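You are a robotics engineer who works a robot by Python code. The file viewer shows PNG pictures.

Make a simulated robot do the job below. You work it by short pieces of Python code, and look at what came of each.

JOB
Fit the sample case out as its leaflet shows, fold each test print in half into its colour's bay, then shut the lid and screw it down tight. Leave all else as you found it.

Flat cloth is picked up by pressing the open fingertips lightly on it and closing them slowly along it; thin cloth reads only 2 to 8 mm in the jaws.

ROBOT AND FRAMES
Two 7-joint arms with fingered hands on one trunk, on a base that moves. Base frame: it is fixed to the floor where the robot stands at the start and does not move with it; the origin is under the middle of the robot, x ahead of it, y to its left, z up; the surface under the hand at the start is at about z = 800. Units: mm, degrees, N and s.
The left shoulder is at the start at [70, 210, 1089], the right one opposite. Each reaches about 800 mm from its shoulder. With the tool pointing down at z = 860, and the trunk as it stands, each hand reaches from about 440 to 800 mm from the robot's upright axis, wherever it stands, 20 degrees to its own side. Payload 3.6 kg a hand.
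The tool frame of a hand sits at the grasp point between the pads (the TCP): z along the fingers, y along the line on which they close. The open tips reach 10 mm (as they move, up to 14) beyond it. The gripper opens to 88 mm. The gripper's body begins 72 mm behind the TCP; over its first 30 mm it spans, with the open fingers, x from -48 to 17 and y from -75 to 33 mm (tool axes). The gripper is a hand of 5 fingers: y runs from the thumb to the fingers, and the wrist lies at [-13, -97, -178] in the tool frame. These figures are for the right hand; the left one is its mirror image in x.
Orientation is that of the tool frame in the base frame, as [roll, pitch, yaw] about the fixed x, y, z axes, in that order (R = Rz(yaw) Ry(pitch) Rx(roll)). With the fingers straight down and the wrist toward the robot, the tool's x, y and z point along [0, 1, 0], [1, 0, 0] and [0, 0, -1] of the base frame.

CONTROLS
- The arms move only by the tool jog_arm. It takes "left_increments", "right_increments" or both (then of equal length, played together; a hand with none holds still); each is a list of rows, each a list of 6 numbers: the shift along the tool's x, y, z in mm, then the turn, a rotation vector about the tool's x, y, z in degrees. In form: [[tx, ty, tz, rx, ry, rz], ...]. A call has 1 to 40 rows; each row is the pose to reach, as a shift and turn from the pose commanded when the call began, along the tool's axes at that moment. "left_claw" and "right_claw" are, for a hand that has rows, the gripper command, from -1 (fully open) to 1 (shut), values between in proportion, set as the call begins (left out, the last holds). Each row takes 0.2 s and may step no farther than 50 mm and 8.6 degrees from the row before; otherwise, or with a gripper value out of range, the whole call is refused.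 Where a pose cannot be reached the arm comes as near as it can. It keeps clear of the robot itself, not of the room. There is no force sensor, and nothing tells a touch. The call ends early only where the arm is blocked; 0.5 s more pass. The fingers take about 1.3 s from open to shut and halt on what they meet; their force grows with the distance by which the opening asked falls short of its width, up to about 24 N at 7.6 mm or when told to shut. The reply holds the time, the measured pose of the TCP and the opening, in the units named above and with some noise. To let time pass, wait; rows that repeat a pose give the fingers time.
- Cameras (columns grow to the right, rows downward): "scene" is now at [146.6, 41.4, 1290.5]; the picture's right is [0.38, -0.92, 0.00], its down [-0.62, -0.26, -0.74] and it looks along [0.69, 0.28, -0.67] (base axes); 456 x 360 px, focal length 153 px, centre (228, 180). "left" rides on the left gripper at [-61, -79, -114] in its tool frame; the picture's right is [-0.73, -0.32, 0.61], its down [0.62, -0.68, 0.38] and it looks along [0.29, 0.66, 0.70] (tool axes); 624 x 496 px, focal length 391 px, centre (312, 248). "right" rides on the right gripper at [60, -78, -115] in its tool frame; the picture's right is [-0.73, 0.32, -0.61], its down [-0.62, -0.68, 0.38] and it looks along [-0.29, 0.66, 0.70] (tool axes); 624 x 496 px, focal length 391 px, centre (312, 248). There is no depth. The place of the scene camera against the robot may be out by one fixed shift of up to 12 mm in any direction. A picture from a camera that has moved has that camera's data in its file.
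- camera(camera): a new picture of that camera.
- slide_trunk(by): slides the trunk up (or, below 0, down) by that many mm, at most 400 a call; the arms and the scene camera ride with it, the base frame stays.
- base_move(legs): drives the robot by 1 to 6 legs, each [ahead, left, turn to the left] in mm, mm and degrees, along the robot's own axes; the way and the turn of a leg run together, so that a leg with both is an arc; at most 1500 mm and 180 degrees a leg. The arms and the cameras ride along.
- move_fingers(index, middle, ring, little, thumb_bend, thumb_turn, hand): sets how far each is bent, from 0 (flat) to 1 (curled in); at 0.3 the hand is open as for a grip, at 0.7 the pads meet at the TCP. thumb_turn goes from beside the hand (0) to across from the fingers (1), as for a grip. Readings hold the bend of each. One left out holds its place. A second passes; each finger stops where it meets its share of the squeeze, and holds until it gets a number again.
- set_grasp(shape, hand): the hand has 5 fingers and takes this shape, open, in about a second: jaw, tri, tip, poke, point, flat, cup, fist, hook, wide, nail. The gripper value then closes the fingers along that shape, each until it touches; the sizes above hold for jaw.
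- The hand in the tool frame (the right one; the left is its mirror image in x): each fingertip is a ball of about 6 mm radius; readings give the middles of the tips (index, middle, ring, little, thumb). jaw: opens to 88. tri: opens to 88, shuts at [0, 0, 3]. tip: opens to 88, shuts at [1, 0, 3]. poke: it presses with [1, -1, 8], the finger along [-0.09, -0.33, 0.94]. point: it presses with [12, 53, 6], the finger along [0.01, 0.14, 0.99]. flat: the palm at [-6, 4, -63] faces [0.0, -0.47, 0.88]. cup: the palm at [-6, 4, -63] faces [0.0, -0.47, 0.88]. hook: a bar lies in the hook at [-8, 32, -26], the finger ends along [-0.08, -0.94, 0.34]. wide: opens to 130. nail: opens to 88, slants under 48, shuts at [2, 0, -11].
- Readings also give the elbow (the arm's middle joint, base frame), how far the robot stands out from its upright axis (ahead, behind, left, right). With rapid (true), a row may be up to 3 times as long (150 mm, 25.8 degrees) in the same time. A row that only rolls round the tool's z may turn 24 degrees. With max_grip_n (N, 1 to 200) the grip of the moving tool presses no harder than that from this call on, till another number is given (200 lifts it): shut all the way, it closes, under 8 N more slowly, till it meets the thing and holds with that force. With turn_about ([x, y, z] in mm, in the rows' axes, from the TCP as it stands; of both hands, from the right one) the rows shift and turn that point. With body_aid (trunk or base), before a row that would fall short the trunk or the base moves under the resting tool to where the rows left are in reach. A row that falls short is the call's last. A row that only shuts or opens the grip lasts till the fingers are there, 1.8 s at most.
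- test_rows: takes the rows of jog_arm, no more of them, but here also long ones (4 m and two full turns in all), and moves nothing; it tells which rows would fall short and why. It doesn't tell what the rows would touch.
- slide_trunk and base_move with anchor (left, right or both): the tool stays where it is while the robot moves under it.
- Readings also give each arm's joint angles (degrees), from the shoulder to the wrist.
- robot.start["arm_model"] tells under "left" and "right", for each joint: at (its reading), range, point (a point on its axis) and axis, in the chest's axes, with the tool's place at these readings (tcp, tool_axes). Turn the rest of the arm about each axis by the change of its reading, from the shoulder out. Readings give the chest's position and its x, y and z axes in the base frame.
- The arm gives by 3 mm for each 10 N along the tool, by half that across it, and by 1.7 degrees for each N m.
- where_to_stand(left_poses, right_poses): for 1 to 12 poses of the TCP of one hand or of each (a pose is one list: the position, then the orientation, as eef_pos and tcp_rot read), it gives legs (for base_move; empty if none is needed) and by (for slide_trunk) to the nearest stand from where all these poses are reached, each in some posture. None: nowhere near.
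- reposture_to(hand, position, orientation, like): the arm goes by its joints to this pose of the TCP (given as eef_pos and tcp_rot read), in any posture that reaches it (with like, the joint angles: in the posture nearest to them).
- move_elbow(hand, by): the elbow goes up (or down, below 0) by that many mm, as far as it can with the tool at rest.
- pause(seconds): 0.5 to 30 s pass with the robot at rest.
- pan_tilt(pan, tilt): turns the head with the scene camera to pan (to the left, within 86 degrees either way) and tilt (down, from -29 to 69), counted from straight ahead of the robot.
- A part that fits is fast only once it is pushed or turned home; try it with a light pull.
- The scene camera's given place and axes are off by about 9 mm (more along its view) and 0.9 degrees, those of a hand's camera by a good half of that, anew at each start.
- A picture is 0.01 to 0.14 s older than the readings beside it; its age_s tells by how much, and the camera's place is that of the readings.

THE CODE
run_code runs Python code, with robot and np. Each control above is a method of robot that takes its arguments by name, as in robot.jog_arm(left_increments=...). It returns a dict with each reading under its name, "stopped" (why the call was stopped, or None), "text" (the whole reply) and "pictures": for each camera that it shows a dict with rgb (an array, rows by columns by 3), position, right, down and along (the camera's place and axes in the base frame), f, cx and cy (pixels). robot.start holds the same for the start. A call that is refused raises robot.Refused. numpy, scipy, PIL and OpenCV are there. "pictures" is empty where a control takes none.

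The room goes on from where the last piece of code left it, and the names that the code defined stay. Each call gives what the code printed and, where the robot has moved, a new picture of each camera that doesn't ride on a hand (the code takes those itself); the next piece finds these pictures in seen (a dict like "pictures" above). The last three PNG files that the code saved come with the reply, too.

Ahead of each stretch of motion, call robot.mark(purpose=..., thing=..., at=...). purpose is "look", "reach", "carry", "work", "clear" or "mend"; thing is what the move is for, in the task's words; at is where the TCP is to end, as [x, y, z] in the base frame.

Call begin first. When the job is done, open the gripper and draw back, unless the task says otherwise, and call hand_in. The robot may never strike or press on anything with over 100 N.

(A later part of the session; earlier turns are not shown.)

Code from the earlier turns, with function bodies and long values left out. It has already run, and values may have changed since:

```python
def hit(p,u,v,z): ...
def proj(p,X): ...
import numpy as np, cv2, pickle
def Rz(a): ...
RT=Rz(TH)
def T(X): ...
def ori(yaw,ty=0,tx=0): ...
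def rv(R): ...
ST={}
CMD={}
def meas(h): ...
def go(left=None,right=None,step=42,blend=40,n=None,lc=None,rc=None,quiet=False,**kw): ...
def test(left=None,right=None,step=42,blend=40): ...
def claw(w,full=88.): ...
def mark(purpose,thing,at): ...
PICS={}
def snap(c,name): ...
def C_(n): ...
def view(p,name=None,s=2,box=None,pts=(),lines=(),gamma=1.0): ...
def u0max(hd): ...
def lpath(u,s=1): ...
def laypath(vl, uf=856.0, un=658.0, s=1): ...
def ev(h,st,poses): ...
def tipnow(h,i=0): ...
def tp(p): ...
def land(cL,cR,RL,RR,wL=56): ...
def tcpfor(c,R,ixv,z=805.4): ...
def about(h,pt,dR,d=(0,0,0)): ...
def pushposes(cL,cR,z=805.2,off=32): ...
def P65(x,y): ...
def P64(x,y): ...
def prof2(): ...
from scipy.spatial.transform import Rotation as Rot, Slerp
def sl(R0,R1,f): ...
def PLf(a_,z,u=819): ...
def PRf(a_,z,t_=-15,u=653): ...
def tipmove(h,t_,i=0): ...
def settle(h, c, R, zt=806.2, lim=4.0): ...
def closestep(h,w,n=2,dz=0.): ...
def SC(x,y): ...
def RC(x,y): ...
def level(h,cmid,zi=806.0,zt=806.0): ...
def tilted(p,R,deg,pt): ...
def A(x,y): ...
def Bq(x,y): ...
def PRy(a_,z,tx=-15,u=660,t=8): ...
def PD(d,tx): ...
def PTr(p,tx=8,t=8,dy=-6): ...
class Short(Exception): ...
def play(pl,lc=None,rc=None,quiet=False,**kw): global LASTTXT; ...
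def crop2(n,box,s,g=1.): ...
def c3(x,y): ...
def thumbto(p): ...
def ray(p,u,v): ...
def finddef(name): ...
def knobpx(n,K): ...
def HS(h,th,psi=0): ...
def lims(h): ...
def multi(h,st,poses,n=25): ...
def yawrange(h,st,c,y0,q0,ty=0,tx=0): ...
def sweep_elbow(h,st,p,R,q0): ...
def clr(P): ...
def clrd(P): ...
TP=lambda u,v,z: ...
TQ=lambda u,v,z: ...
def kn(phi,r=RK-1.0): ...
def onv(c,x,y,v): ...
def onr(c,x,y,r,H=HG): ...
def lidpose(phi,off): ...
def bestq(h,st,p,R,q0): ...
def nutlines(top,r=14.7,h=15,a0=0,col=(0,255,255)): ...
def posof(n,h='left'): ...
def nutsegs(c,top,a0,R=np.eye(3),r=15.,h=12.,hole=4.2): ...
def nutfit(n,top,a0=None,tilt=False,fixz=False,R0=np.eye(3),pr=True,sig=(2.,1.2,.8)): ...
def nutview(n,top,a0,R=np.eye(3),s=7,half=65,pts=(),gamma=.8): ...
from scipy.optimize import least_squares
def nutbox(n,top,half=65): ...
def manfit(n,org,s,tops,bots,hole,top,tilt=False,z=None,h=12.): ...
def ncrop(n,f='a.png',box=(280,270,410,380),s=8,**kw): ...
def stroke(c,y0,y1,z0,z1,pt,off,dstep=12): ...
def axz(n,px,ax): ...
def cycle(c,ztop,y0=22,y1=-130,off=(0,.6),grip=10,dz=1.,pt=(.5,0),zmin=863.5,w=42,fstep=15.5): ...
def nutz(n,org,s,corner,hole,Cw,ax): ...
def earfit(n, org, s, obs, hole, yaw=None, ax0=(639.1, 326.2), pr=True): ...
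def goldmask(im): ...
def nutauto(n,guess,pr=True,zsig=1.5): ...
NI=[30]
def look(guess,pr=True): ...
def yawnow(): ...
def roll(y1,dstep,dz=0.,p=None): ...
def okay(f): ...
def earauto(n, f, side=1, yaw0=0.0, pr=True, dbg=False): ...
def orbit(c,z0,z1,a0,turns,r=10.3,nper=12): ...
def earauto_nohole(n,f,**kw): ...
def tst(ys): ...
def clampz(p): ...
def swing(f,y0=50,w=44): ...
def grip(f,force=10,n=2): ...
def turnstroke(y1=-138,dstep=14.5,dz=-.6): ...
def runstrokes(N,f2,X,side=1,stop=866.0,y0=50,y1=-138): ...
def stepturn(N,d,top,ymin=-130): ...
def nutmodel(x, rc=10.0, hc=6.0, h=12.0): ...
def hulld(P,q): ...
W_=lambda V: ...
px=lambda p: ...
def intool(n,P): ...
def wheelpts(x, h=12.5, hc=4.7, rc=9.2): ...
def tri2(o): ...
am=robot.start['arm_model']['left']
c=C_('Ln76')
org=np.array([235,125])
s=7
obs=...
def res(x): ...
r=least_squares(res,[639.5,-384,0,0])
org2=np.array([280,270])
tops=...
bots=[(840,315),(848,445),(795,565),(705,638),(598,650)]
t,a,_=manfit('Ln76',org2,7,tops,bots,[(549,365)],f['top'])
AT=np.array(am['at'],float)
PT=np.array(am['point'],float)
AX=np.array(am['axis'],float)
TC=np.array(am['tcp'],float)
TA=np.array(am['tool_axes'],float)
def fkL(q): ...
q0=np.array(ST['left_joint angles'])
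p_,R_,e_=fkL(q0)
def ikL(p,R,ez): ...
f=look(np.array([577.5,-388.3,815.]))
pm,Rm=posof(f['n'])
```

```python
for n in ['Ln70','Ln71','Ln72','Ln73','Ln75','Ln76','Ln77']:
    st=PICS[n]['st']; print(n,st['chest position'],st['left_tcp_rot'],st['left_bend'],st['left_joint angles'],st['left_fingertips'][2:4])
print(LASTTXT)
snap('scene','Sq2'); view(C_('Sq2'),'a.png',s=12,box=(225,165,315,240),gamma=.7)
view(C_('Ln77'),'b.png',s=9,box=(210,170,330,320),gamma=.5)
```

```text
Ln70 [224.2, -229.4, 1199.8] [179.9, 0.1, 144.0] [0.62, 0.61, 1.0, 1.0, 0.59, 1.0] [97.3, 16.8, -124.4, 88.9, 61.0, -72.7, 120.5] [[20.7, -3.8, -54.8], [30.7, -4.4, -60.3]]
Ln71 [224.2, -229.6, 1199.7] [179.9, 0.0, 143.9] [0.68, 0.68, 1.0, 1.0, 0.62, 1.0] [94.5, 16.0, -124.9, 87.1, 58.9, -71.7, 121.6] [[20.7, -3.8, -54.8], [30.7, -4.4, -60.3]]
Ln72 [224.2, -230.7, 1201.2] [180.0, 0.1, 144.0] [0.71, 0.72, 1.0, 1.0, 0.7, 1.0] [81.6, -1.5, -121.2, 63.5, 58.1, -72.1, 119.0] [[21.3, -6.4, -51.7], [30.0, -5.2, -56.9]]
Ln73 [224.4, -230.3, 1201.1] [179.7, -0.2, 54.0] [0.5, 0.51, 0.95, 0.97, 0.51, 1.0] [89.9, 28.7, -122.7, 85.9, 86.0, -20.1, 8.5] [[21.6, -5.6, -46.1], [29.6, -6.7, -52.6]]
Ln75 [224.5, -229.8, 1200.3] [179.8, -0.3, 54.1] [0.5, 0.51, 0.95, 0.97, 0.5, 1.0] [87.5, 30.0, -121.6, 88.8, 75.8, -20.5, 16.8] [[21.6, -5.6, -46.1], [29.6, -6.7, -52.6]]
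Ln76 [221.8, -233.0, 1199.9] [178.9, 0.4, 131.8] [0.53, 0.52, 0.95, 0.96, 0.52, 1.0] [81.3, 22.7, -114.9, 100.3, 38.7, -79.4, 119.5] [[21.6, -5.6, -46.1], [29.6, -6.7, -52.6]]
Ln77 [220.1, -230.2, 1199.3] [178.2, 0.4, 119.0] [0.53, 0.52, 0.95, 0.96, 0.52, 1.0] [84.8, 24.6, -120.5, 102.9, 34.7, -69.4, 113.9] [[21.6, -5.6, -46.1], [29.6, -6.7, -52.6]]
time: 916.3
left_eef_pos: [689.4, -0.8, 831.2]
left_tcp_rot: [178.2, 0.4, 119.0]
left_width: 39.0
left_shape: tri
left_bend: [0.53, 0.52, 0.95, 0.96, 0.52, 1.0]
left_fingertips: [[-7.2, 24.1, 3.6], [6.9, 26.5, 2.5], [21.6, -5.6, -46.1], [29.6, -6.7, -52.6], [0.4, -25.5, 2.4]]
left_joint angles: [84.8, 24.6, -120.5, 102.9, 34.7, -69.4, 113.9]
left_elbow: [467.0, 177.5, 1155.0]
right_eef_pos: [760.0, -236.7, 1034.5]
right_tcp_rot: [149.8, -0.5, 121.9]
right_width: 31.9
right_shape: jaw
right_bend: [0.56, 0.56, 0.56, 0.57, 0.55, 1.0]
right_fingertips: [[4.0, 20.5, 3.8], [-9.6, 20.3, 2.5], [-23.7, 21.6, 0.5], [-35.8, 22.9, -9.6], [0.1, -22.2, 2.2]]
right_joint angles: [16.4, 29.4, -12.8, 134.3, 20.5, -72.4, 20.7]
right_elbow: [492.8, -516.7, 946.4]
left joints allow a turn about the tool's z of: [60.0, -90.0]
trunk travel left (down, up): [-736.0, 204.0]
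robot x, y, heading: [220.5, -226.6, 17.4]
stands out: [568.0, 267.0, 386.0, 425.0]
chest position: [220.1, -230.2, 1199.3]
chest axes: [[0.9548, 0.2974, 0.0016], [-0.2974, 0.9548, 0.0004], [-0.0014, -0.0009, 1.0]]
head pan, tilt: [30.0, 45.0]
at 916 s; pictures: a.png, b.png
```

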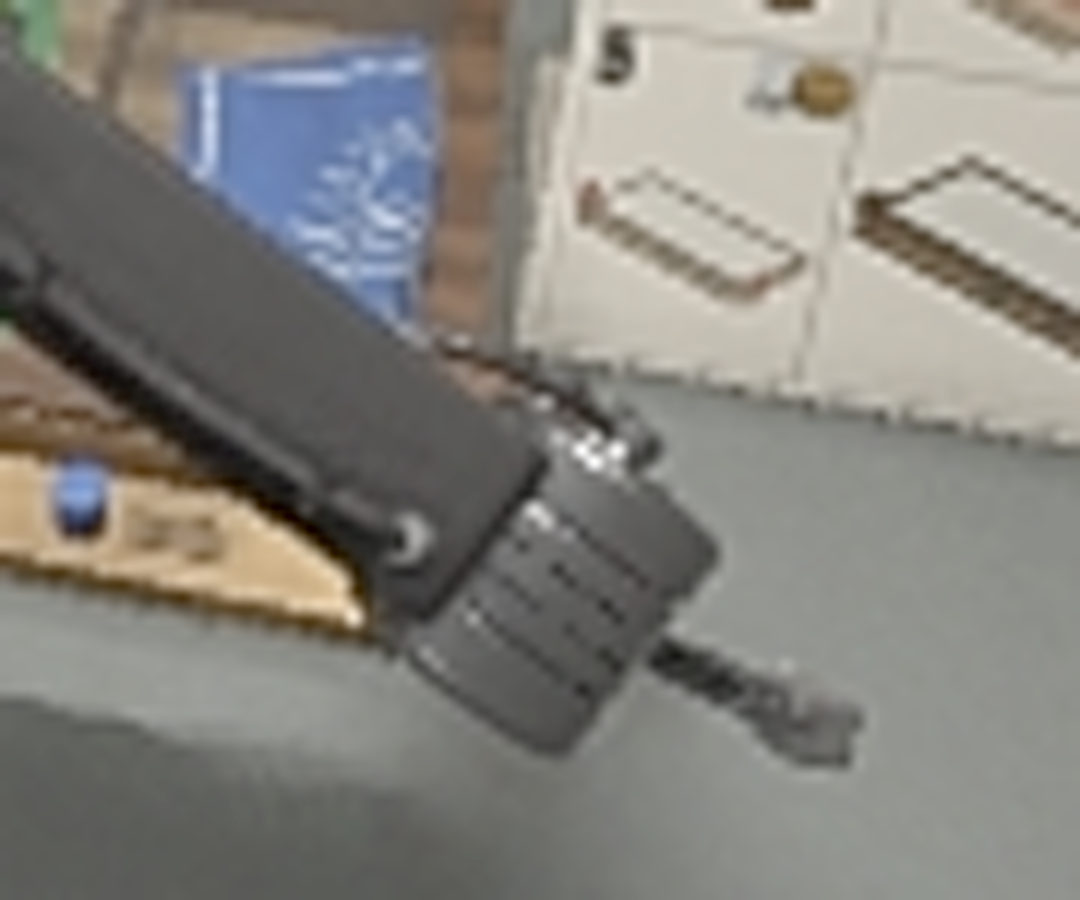

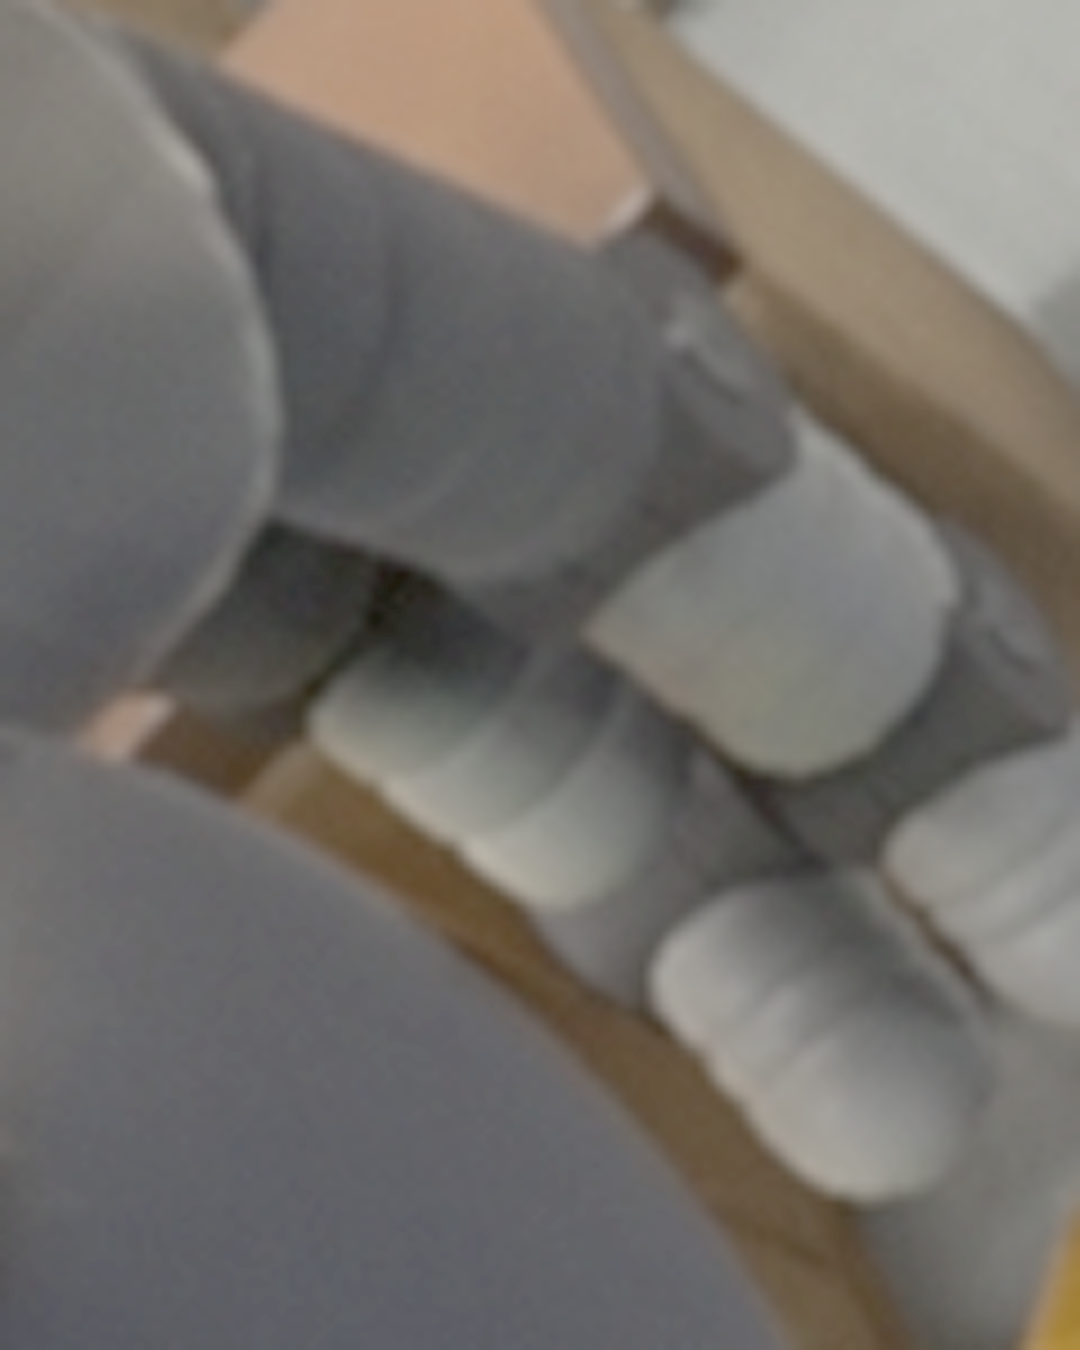

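```python
p,R=CMD['left']; mark('mend','second brass nut: knuckle clear of the lid corner',p+[-2,0,14])
play({'left':[(p+[-1,0,7],R),(p+[-2,0,14],R)]},quiet=True)
f=look(np.array([577.5,-388.3,815.])); print(meas('left')[0],CMD['left'][0],ST['left_joint angles'],ST['left_tcp_rot'],ST['chest position'],ST['left_fingertips'])
view(C_(f['n']),'a.png',s=1.7,gamma=.8)
```

```text
Ln78 top [ 582.3 -386.5  808.2] a 23.1 rel 29.0 tool [ 1.9 11.1 32. ] q 41 w 40.3 dyaw 0.1 dcmd [-2.5  2.2  0.1] tx [-7.2, 6.5, 0.4]
[ 570.84 -387.08  840.1 ] [ 573.3 -389.3  840. ] [86.2, 25.8, -119.7, 104.5, 37.0, -69.1, 111.6] [179.7, 0.3, 118.1] [223.7, -230.4, 1199.0] [[-7.2, 24.1, 3.6], [6.5, 27.7, 2.7], [21.6, -5.6, -46.1], [29.6, -6.7, -52.6], [0.4, -25.5, 2.4]]
at 917 s; pictures: scene, a.png
```

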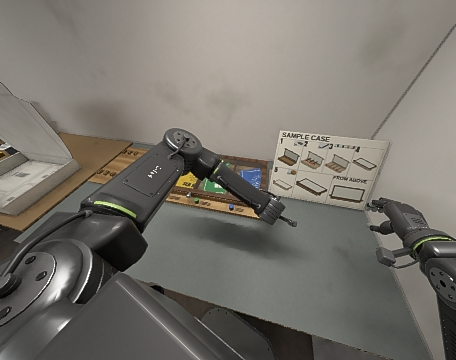

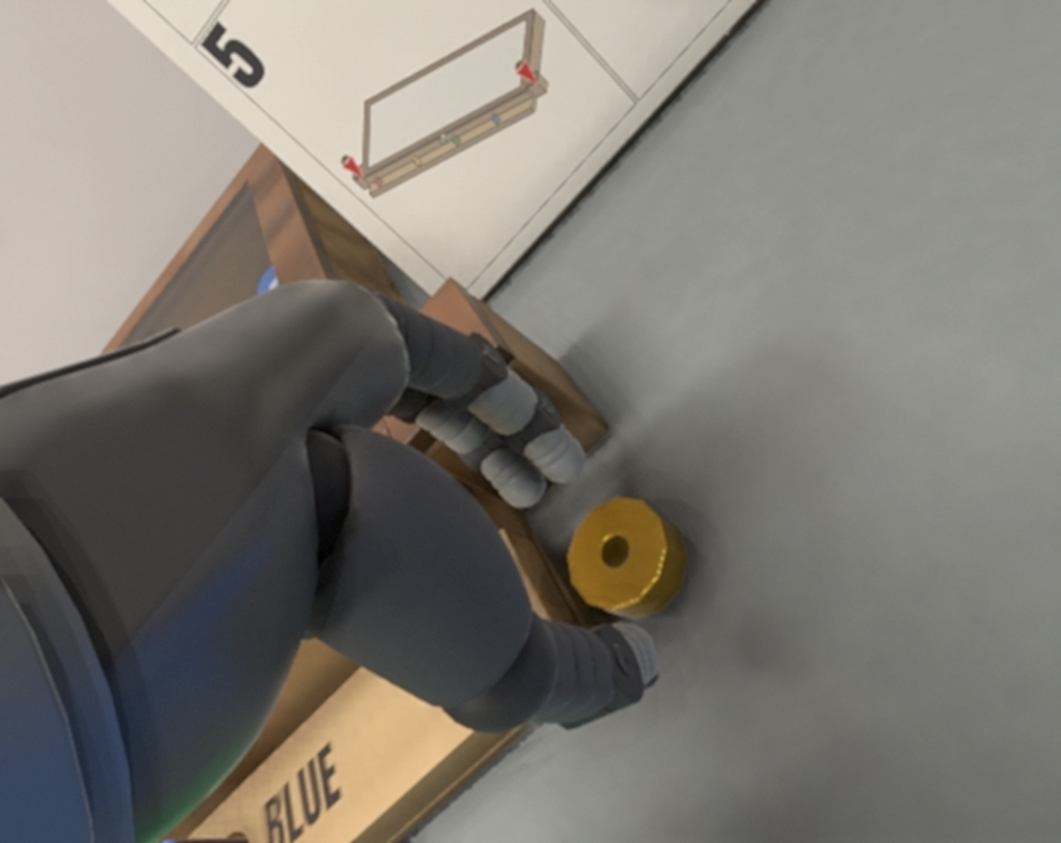

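```python
pm,Rm=posof(f['n']); nt=hit(C_(f['n']),*f['hp'],815.); tl=(nt-pm)@Rm; print(nt,tl)
p,R=CMD['left']; want=np.array([-.3,21.,0]); sh=R@np.r_[(tl-want)[:2],0]; p1=p+sh; print(p1)
d=np.array([-30,-11,0.])
mark('mend','fallen brass nut, draw it clear of the case',np.r_[(p1+d)[:2],822.3])
rows=[(np.r_[(p+sh*.7)[:2],838],R),(np.r_[p1[:2],832],R),(np.r_[p1[:2],826.5],R),(np.r_[p1[:2],823.5],R),(np.r_[p1[:2],822.3],R)]
rows+=[(np.r_[(p1+d*k)[:2],822.3],R) for k in (.08,.22,.4,.6,.8,.93,1.)]
play({'left':rows},quiet=True)
NI[0]+=1; n='Ln%d'%NI[0]; snap('left',n); pm,Rm=meas('left'); print(n,pm,pm-CMD['left'][0],ST['left_tcp_rot'],ST['left_fingertips'])
view(C_(n),'a.png',s=1.7,gamma=.8)
```

```text
[ 578.11 -388.44  815.  ] [-0.47  7.25 25.14]
[ 559.6  -388.03  840.  ]
Ln79 [ 528.54 -397.4   822.7 ] [-1.06  1.64  0.4 ] [179.8, 0.4, 117.9] [[-7.2, 24.1, 3.6], [6.9, 24.5, 2.6], [21.6, -5.6, -46.1], [29.6, -6.7, -52.6], [0.4, -25.5, 2.4]]
at 920 s; pictures: scene, a.png
```

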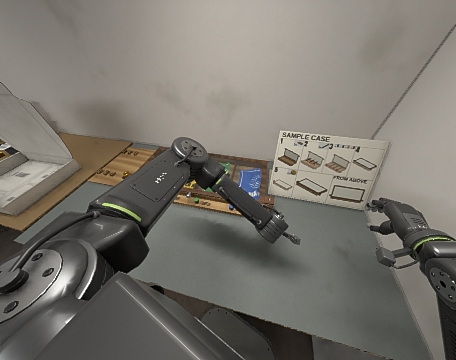

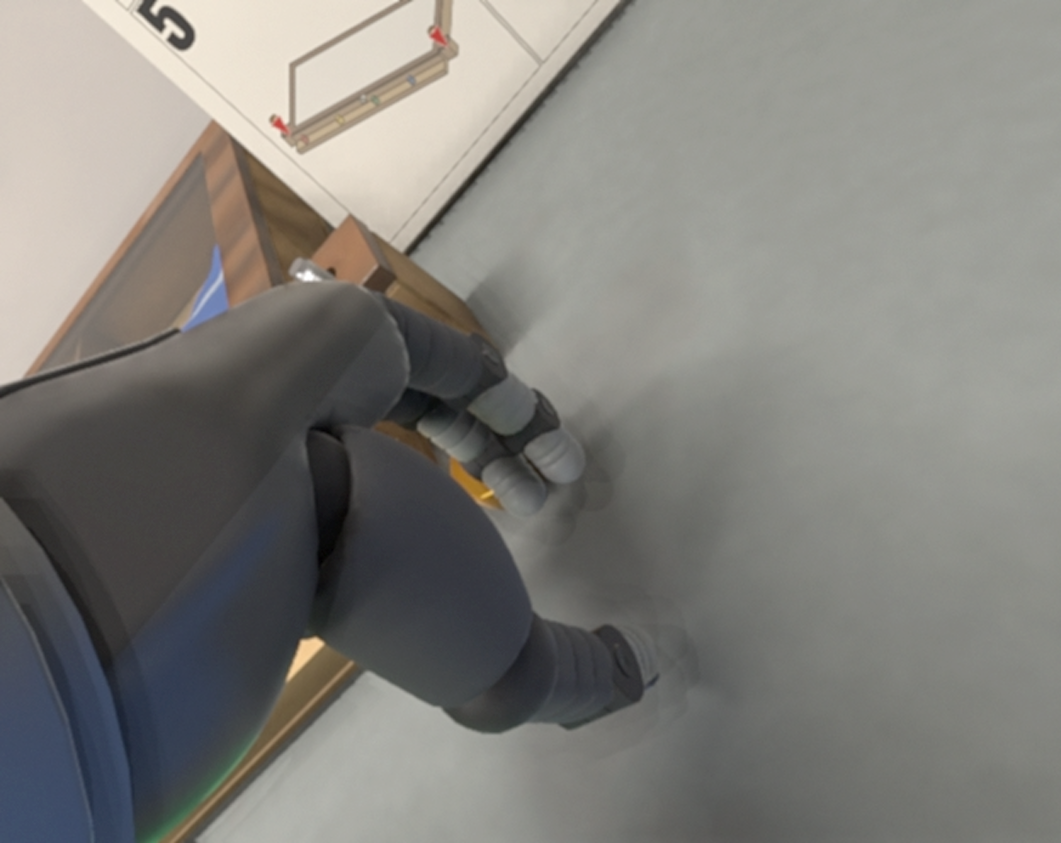

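```python
def upright(t,a=23.,R_=14.7,h=12):
    aa=np.radians(a+np.arange(13)*30); U=np.c_[np.cos(aa),np.sin(aa),0*aa]*R_; L=[]
    for i in range(12): L+=[[t+U[i],t+U[i+1]],[t+U[i]-[0,0,h],t+U[i+1]-[0,0,h]]]
    return L
c=C_('Ln78'); t13=hit(c,*f['hp'],813.); print(t13)
view(C_('Ln79'),'a.png',s=8,box=(230,220,360,330),gamma=.7,lines=upright(t13))
snap('scene','Sq3'); view(C_('Sq3'),'b.png',s=12,box=(225,165,315,250),gamma=.7)
view(C_('Ln78'),'c.png',s=8,box=(300,260,430,380),gamma=.7,lines=upright(t13))
```

```text
[ 579.38 -387.81  813.  ]
at 920 s; pictures: a.png, b.png, c.png
```

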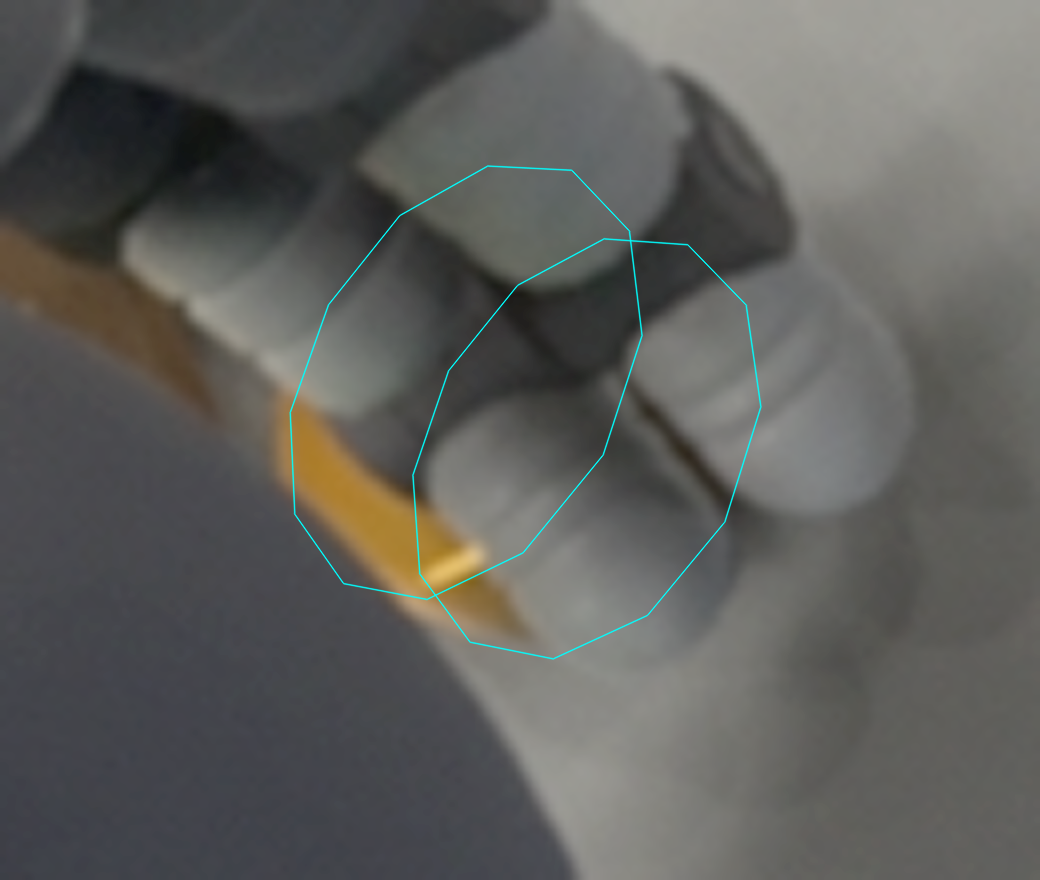

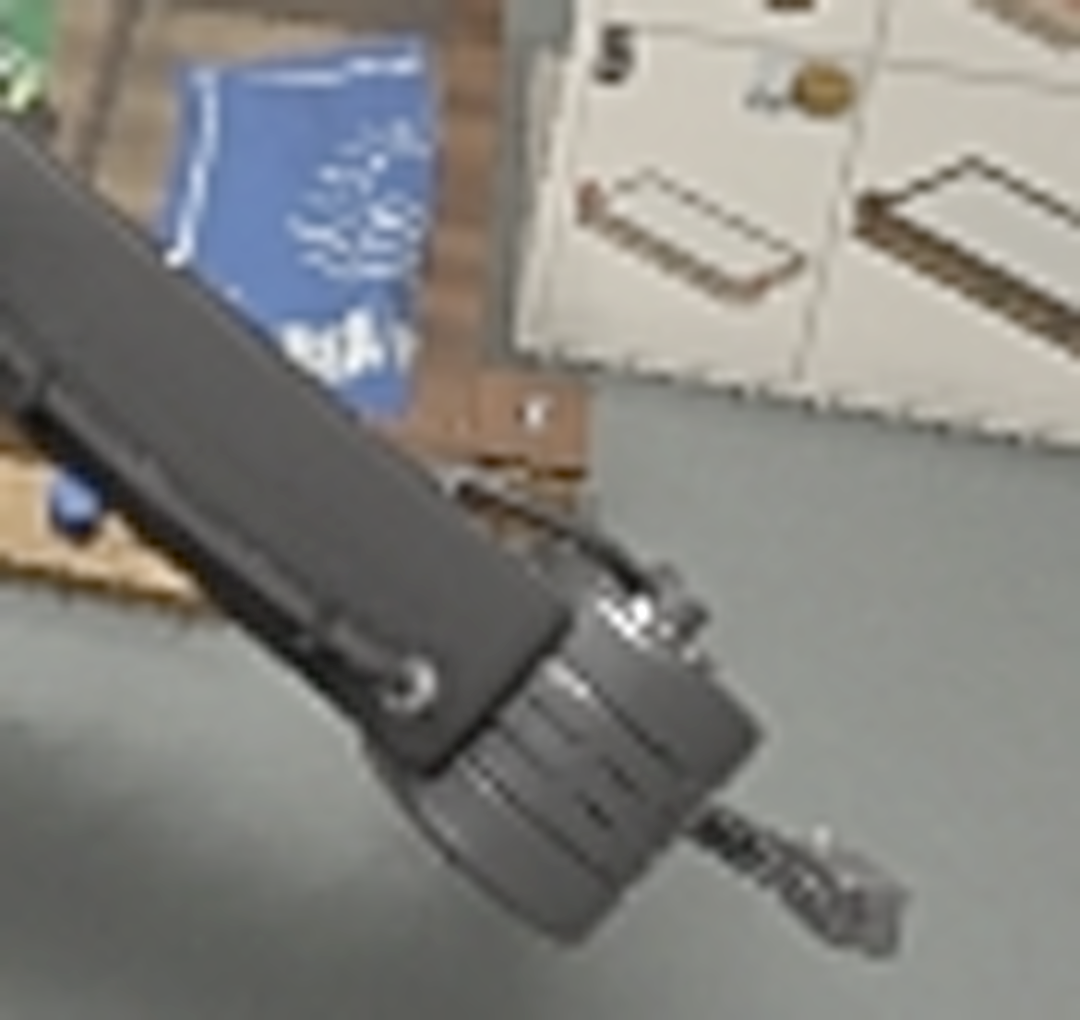

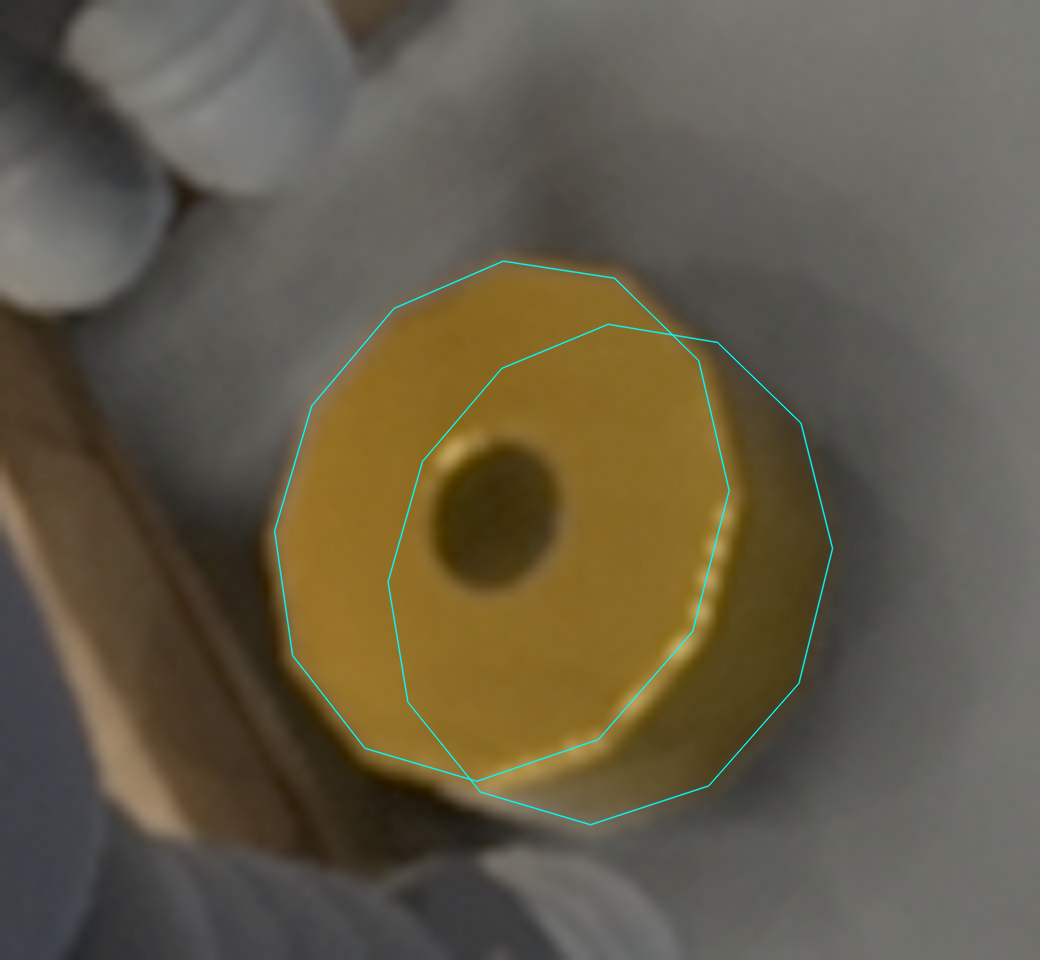

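```python
p,R=CMD['left']; p1=np.array([559.8,-387.2,0]); d=np.array([-30,-11,0.]); zc=819.3
mark('mend','fallen brass nut, draw it clear of the case',np.r_[(p1+d)[:2],zc])
rows=[(np.r_[(p1+d*.8)[:2],827],R),(np.r_[(p1+d*.35)[:2],829],R),(np.r_[(p1+d*.05)[:2],827.5],R),(np.r_[p1[:2],823],R),(np.r_[p1[:2],820.3],R),(np.r_[p1[:2],zc],R)]
rows+=[(np.r_[(p1+d*k)[:2],zc],R) for k in (.08,.22,.4,.6,.8,.93,1.)]
play({'left':rows},quiet=True)
NI[0]+=1; n='Ln%d'%NI[0]; snap('left',n); pm,Rm=meas('left'); print(n,pm,pm-CMD['left'][0],ST['left_tcp_rot'],ST['left_fingertips'])
view(C_(n),'a.png',s=1.7,gamma=.8)
```

```text
Ln80 [ 529.48 -397.07  818.2 ] [-0.32  1.13 -1.1 ] [179.8, 0.4, 117.9] [[-7.1, 25.5, 3.4], [6.9, 24.1, 2.8], [21.6, -5.6, -46.1], [29.6, -6.7, -52.6], [0.4, -25.5, 2.4]]
at 923 s; pictures: scene, a.png
```

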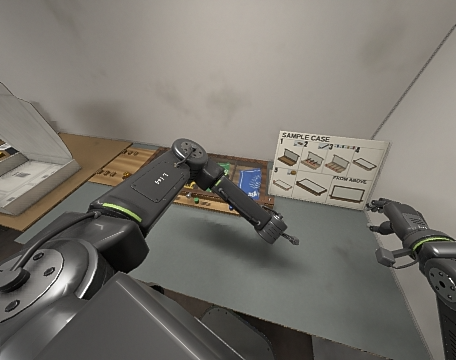

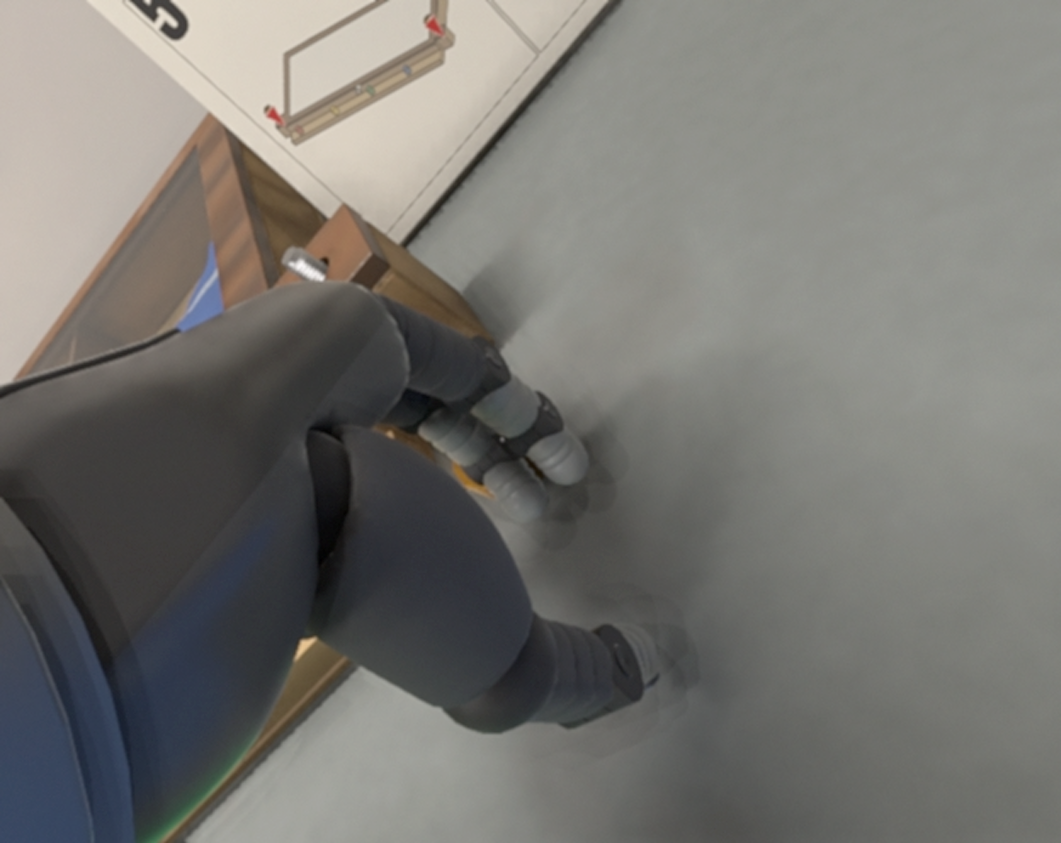

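```python
view(C_('Ln80'),'a.png',s=8,box=(230,220,360,330),gamma=.7,lines=upright(t13,R_=15))
view(C_('Ln80'),'b.png',s=8,box=(230,220,360,330),gamma=.7)
snap('right','Rq3'); view(C_('Rq3'),'c.png',s=1.5,gamma=.8)
```

```text
at 923 s; pictures: a.png, b.png, c.png
```

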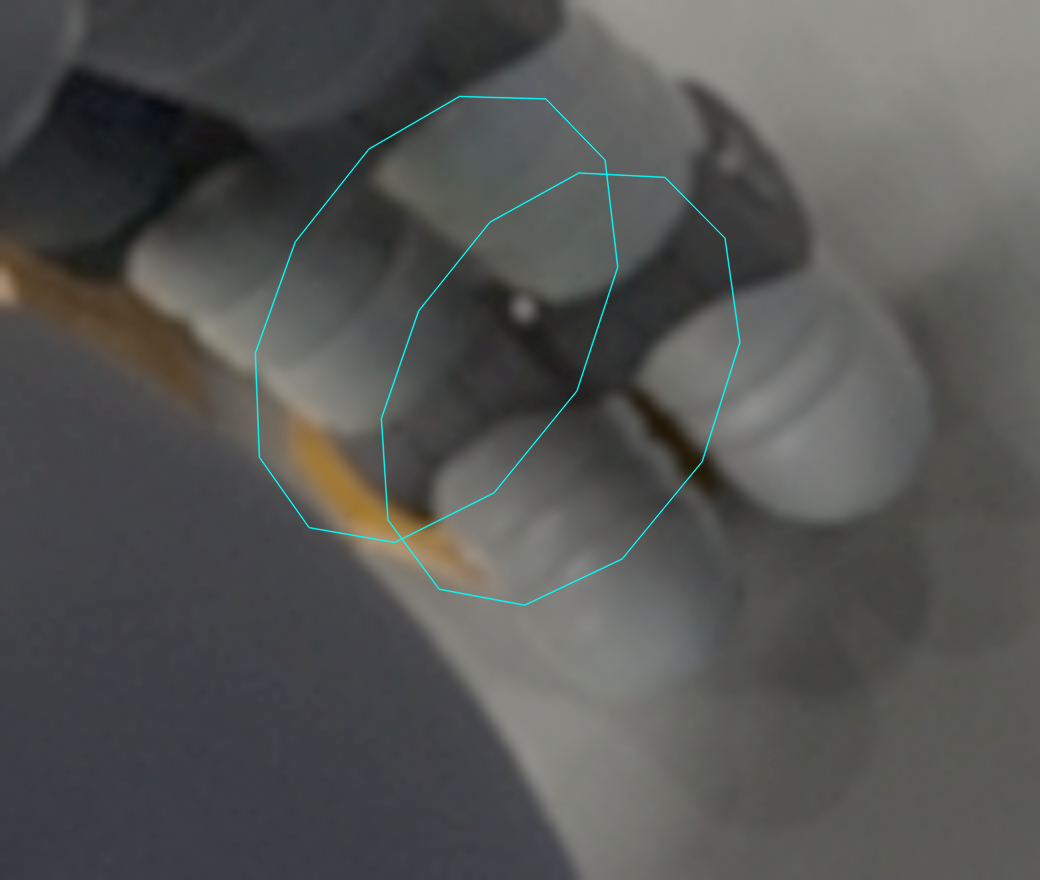

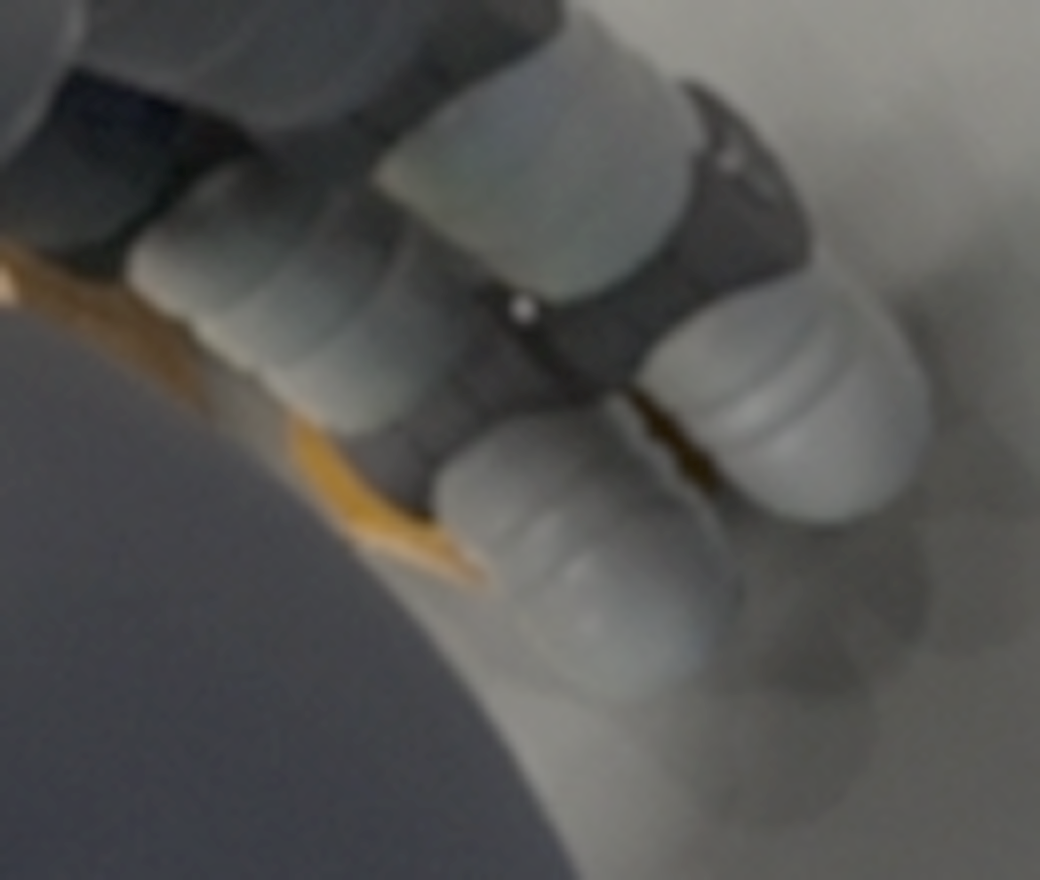

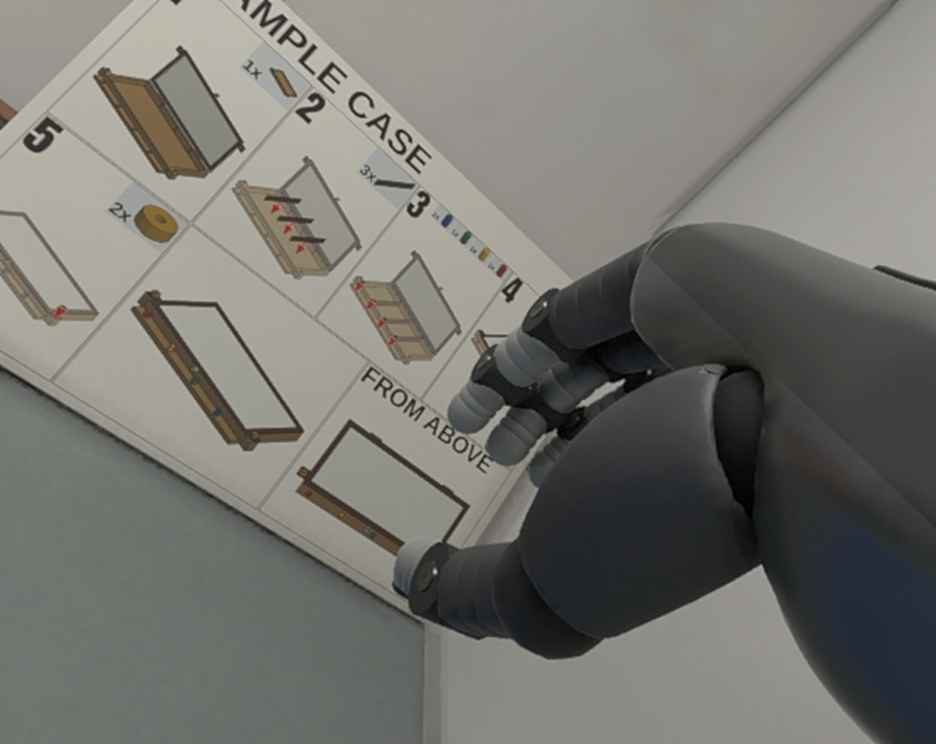

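```python
p,R=CMD['left']
mark('reach','second brass nut, fingers behind it',[548,-387.5,811.5])
rows=[(p+[-3,0,5],R),(p+[-4,2,10],R),(np.array([529,-393,830.]),R),(np.array([535,-391,830.]),R),(np.array([542,-389.5,829.]),R),(np.array([547.5,-388.6,826.]),R)]
play({'left':rows},lc=-1,quiet=True)
f=look(np.array([577,-390,813.])); pm,Rm=meas('left'); print(pm,ST['left_fingertips'])
nt=hit(C_(f['n']),*f['hp'],813.); print(nt,(nt-pm)@Rm)
view(C_(f['n']),'a.png',s=1.7,gamma=.8); view(C_(f['n']),'b.png',s=6,box=(230,170,400,340),gamma=.7,lines=upright(nt,R_=15))
```

```text
Ln81 top [ 587.  -389.8  809.6] a 21.9 rel 28.0 tool [ 0.1 40.2 17.1] q 67 w 81.5 dyaw -0.1 dcmd [-0.6  3.1  0.7] tx [-7.3, 7.3, -0.3]
[ 546.91 -385.54  826.7 ] [[-7.3, 50.2, 2.6], [7.3, 49.9, 3.2], [21.6, -5.6, -46.1], [29.6, -6.7, -52.6], [-0.3, -50.5, 1.2]]
[ 584.37 -391.    813.  ] [-1.35 37.8  13.78]
at 925 s; pictures: scene, a.png, b.png
```

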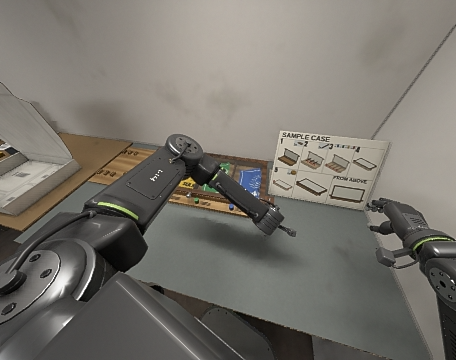

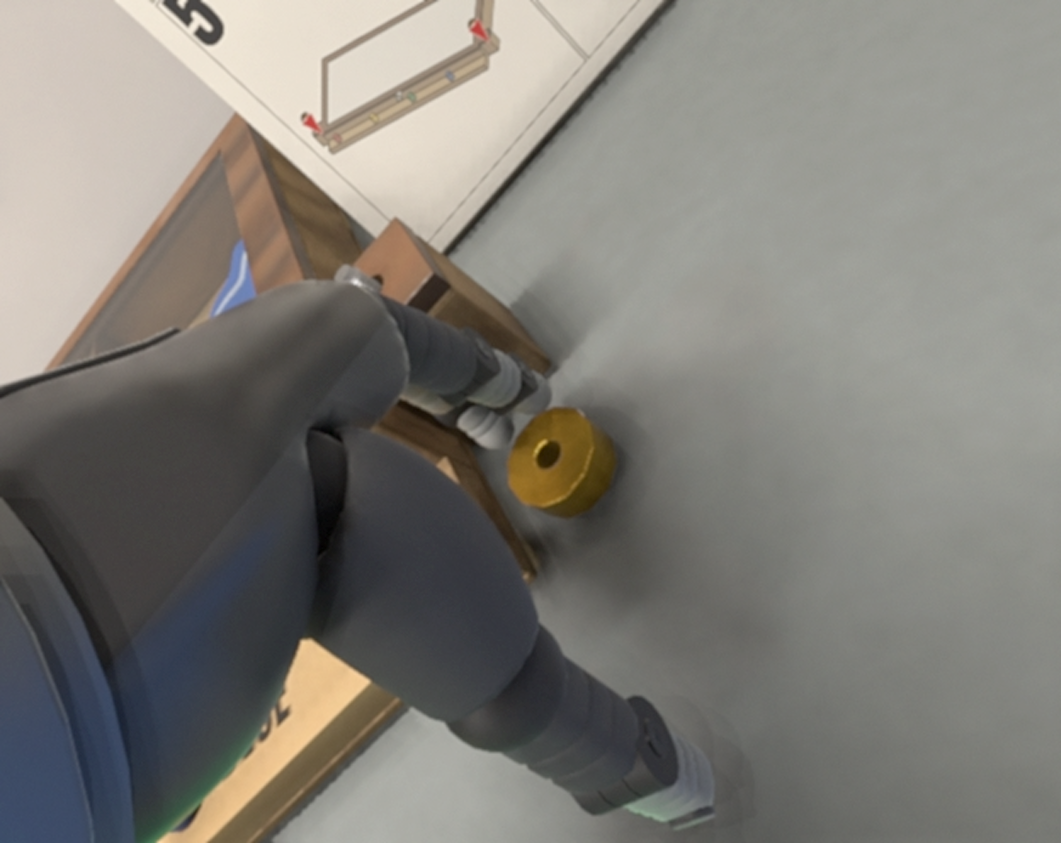

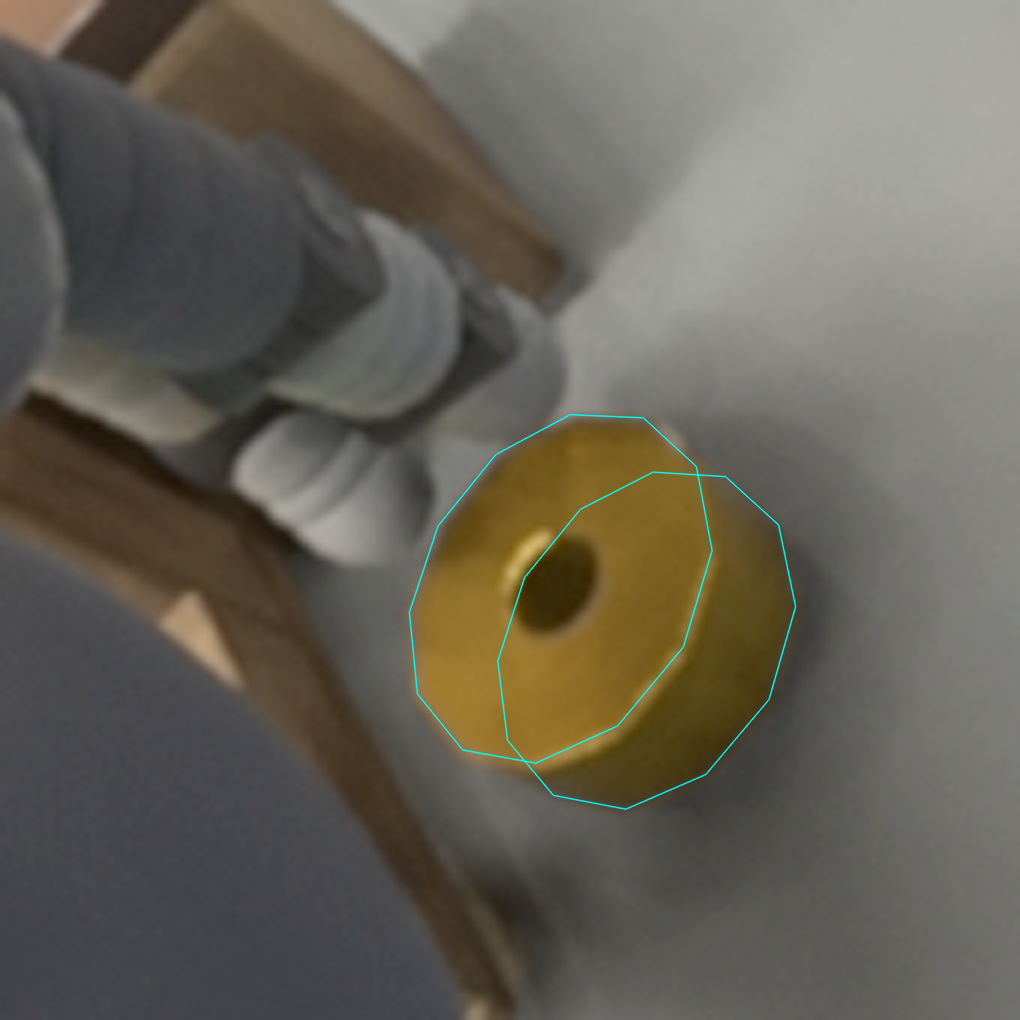

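```python
p,R=CMD['left']; nc=p+R@np.r_[((nt-pm)@Rm)[:2],0]; R3=ori(3); p1=nc-R3@np.array([0,29.5,0]); print(p1)
mark('reach','second brass nut, fingers behind it',np.r_[p1[:2],812])
rows=[(np.r_[((p+p1)/2)[:2],826],ori(-1.5)),(np.r_[p1[:2],825],R3),(np.r_[p1[:2],821],R3),(np.r_[p1[:2],817],R3),(np.r_[p1[:2],813.5],R3),(np.r_[p1[:2],812],R3)]
play({'left':rows},quiet=True)
f=look(np.array([584.4,-391,813.])); pm,Rm=meas('left'); print(pm,ST['left_tcp_rot'],ST['left_fingertips'])
nt=hit(C_(f['n']),*f['hp'],813.); print(nt,(nt-pm)@Rm)
view(C_(f['n']),'b.png',s=6,box=(230,170,400,340),gamma=.7,lines=upright(nt,R_=15))
```

```text
[ 555.49 -395.44  826.  ]
    Ln82 top [ 586.5 -389.2  810.2] a 22.0 rel 19.2 tool [ 1.7 32.8  2.7] q 59 w 81.5 dyaw -0.2 dcmd [-1.7  3.   0.9] tx [-7.3, 7.3, -0.3]
[ 553.81 -392.48  812.9 ] [180.0, 0.3, 126.8] [[-7.3, 50.2, 2.6], [7.3, 49.9, 3.2], [21.6, -5.6, -46.1], [29.6, -6.7, -52.6], [-0.3, -50.5, 1.2]]
[ 584.26 -390.72  813.  ] [ 0.28 30.51 -0.1 ]
at 927 s; pictures: scene, b.png
```

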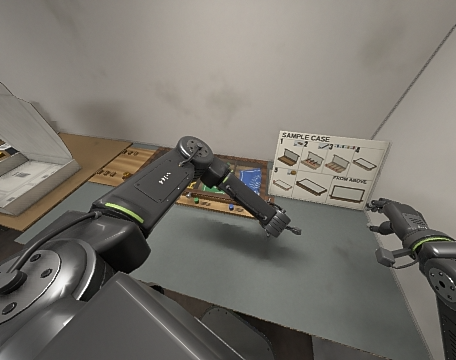

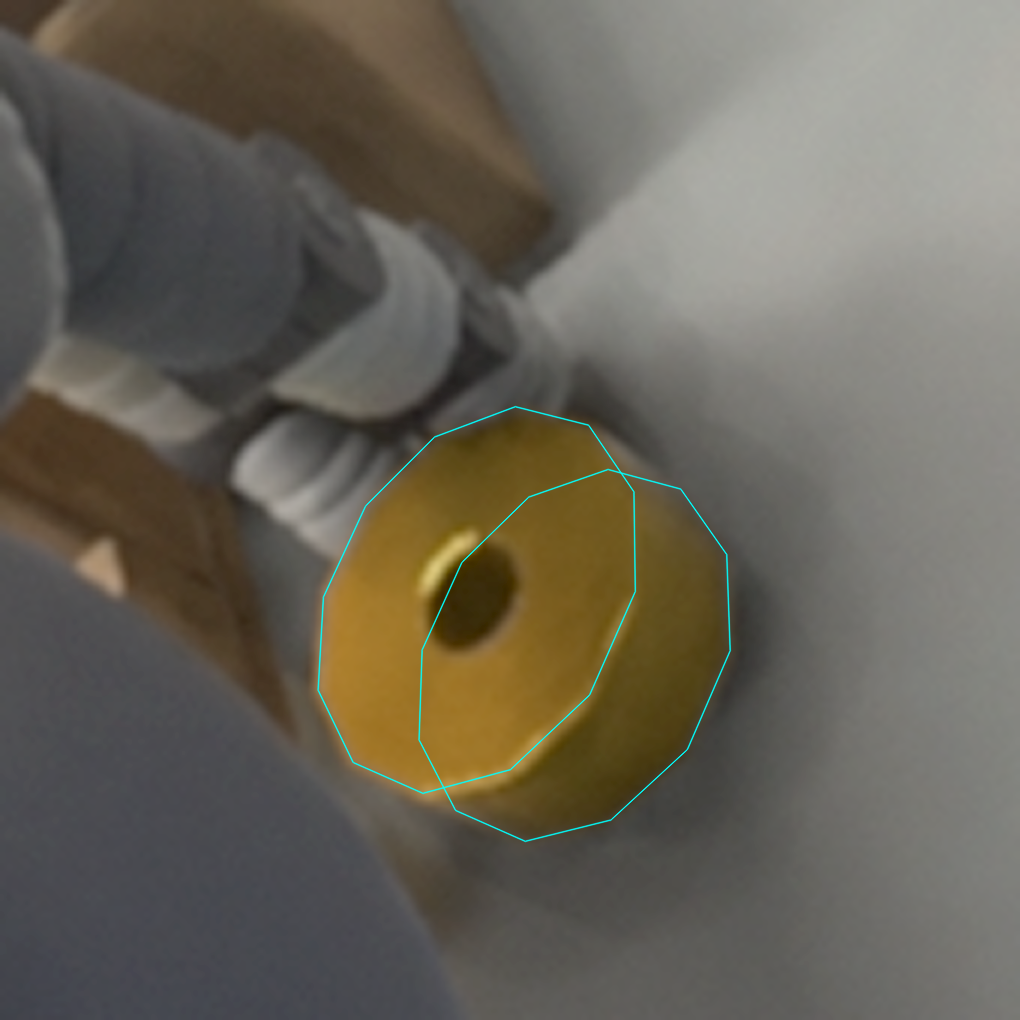

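```python
p,R=CMD['left']
mark('mend','second brass nut, draw it clear of the case',p+[-12,0,-1.2])
play({'left':[(p+[-d,0,-1.2],R) for d in (2,5,8,10,12)]},lc=claw(44),quiet=True)
pm,Rm=meas('left'); f=look(np.r_[(pm+Rm@[0,8.5,0])[:2],813.]); print(pm,ST['left_tcp_rot'],ST['left_fingertips'])
nt=hit(C_(f['n']),*f['hp'],813.); print(nt,(nt-pm)@Rm)
view(C_(f['n']),'b.png',s=6,box=(260,230,430,400),gamma=.7,lines=upright(nt,a=f['a'],R_=15))
```

```text
Ln83 top [ 556.  -391.1  809.5] a 6.0 rel 3.2 tool [ 3.6 14.5  1.8] q 49 w 42.1 dyaw -0.2 dcmd [-1.8  0.   0.5] tx [-7.5, 7.2, -0.2]
[ 541.7  -395.41  811.3 ] [180.0, 0.3, 126.8] [[-7.5, 28.2, 3.2], [7.2, 28.3, 4.2], [21.3, -6.0, -47.7], [30.1, -7.2, -53.9], [-0.2, -26.9, 1.8]]
[ 553.65 -392.54  813.  ] [ 2.28 12.08 -1.71]
at 929 s; pictures: scene, b.png
```

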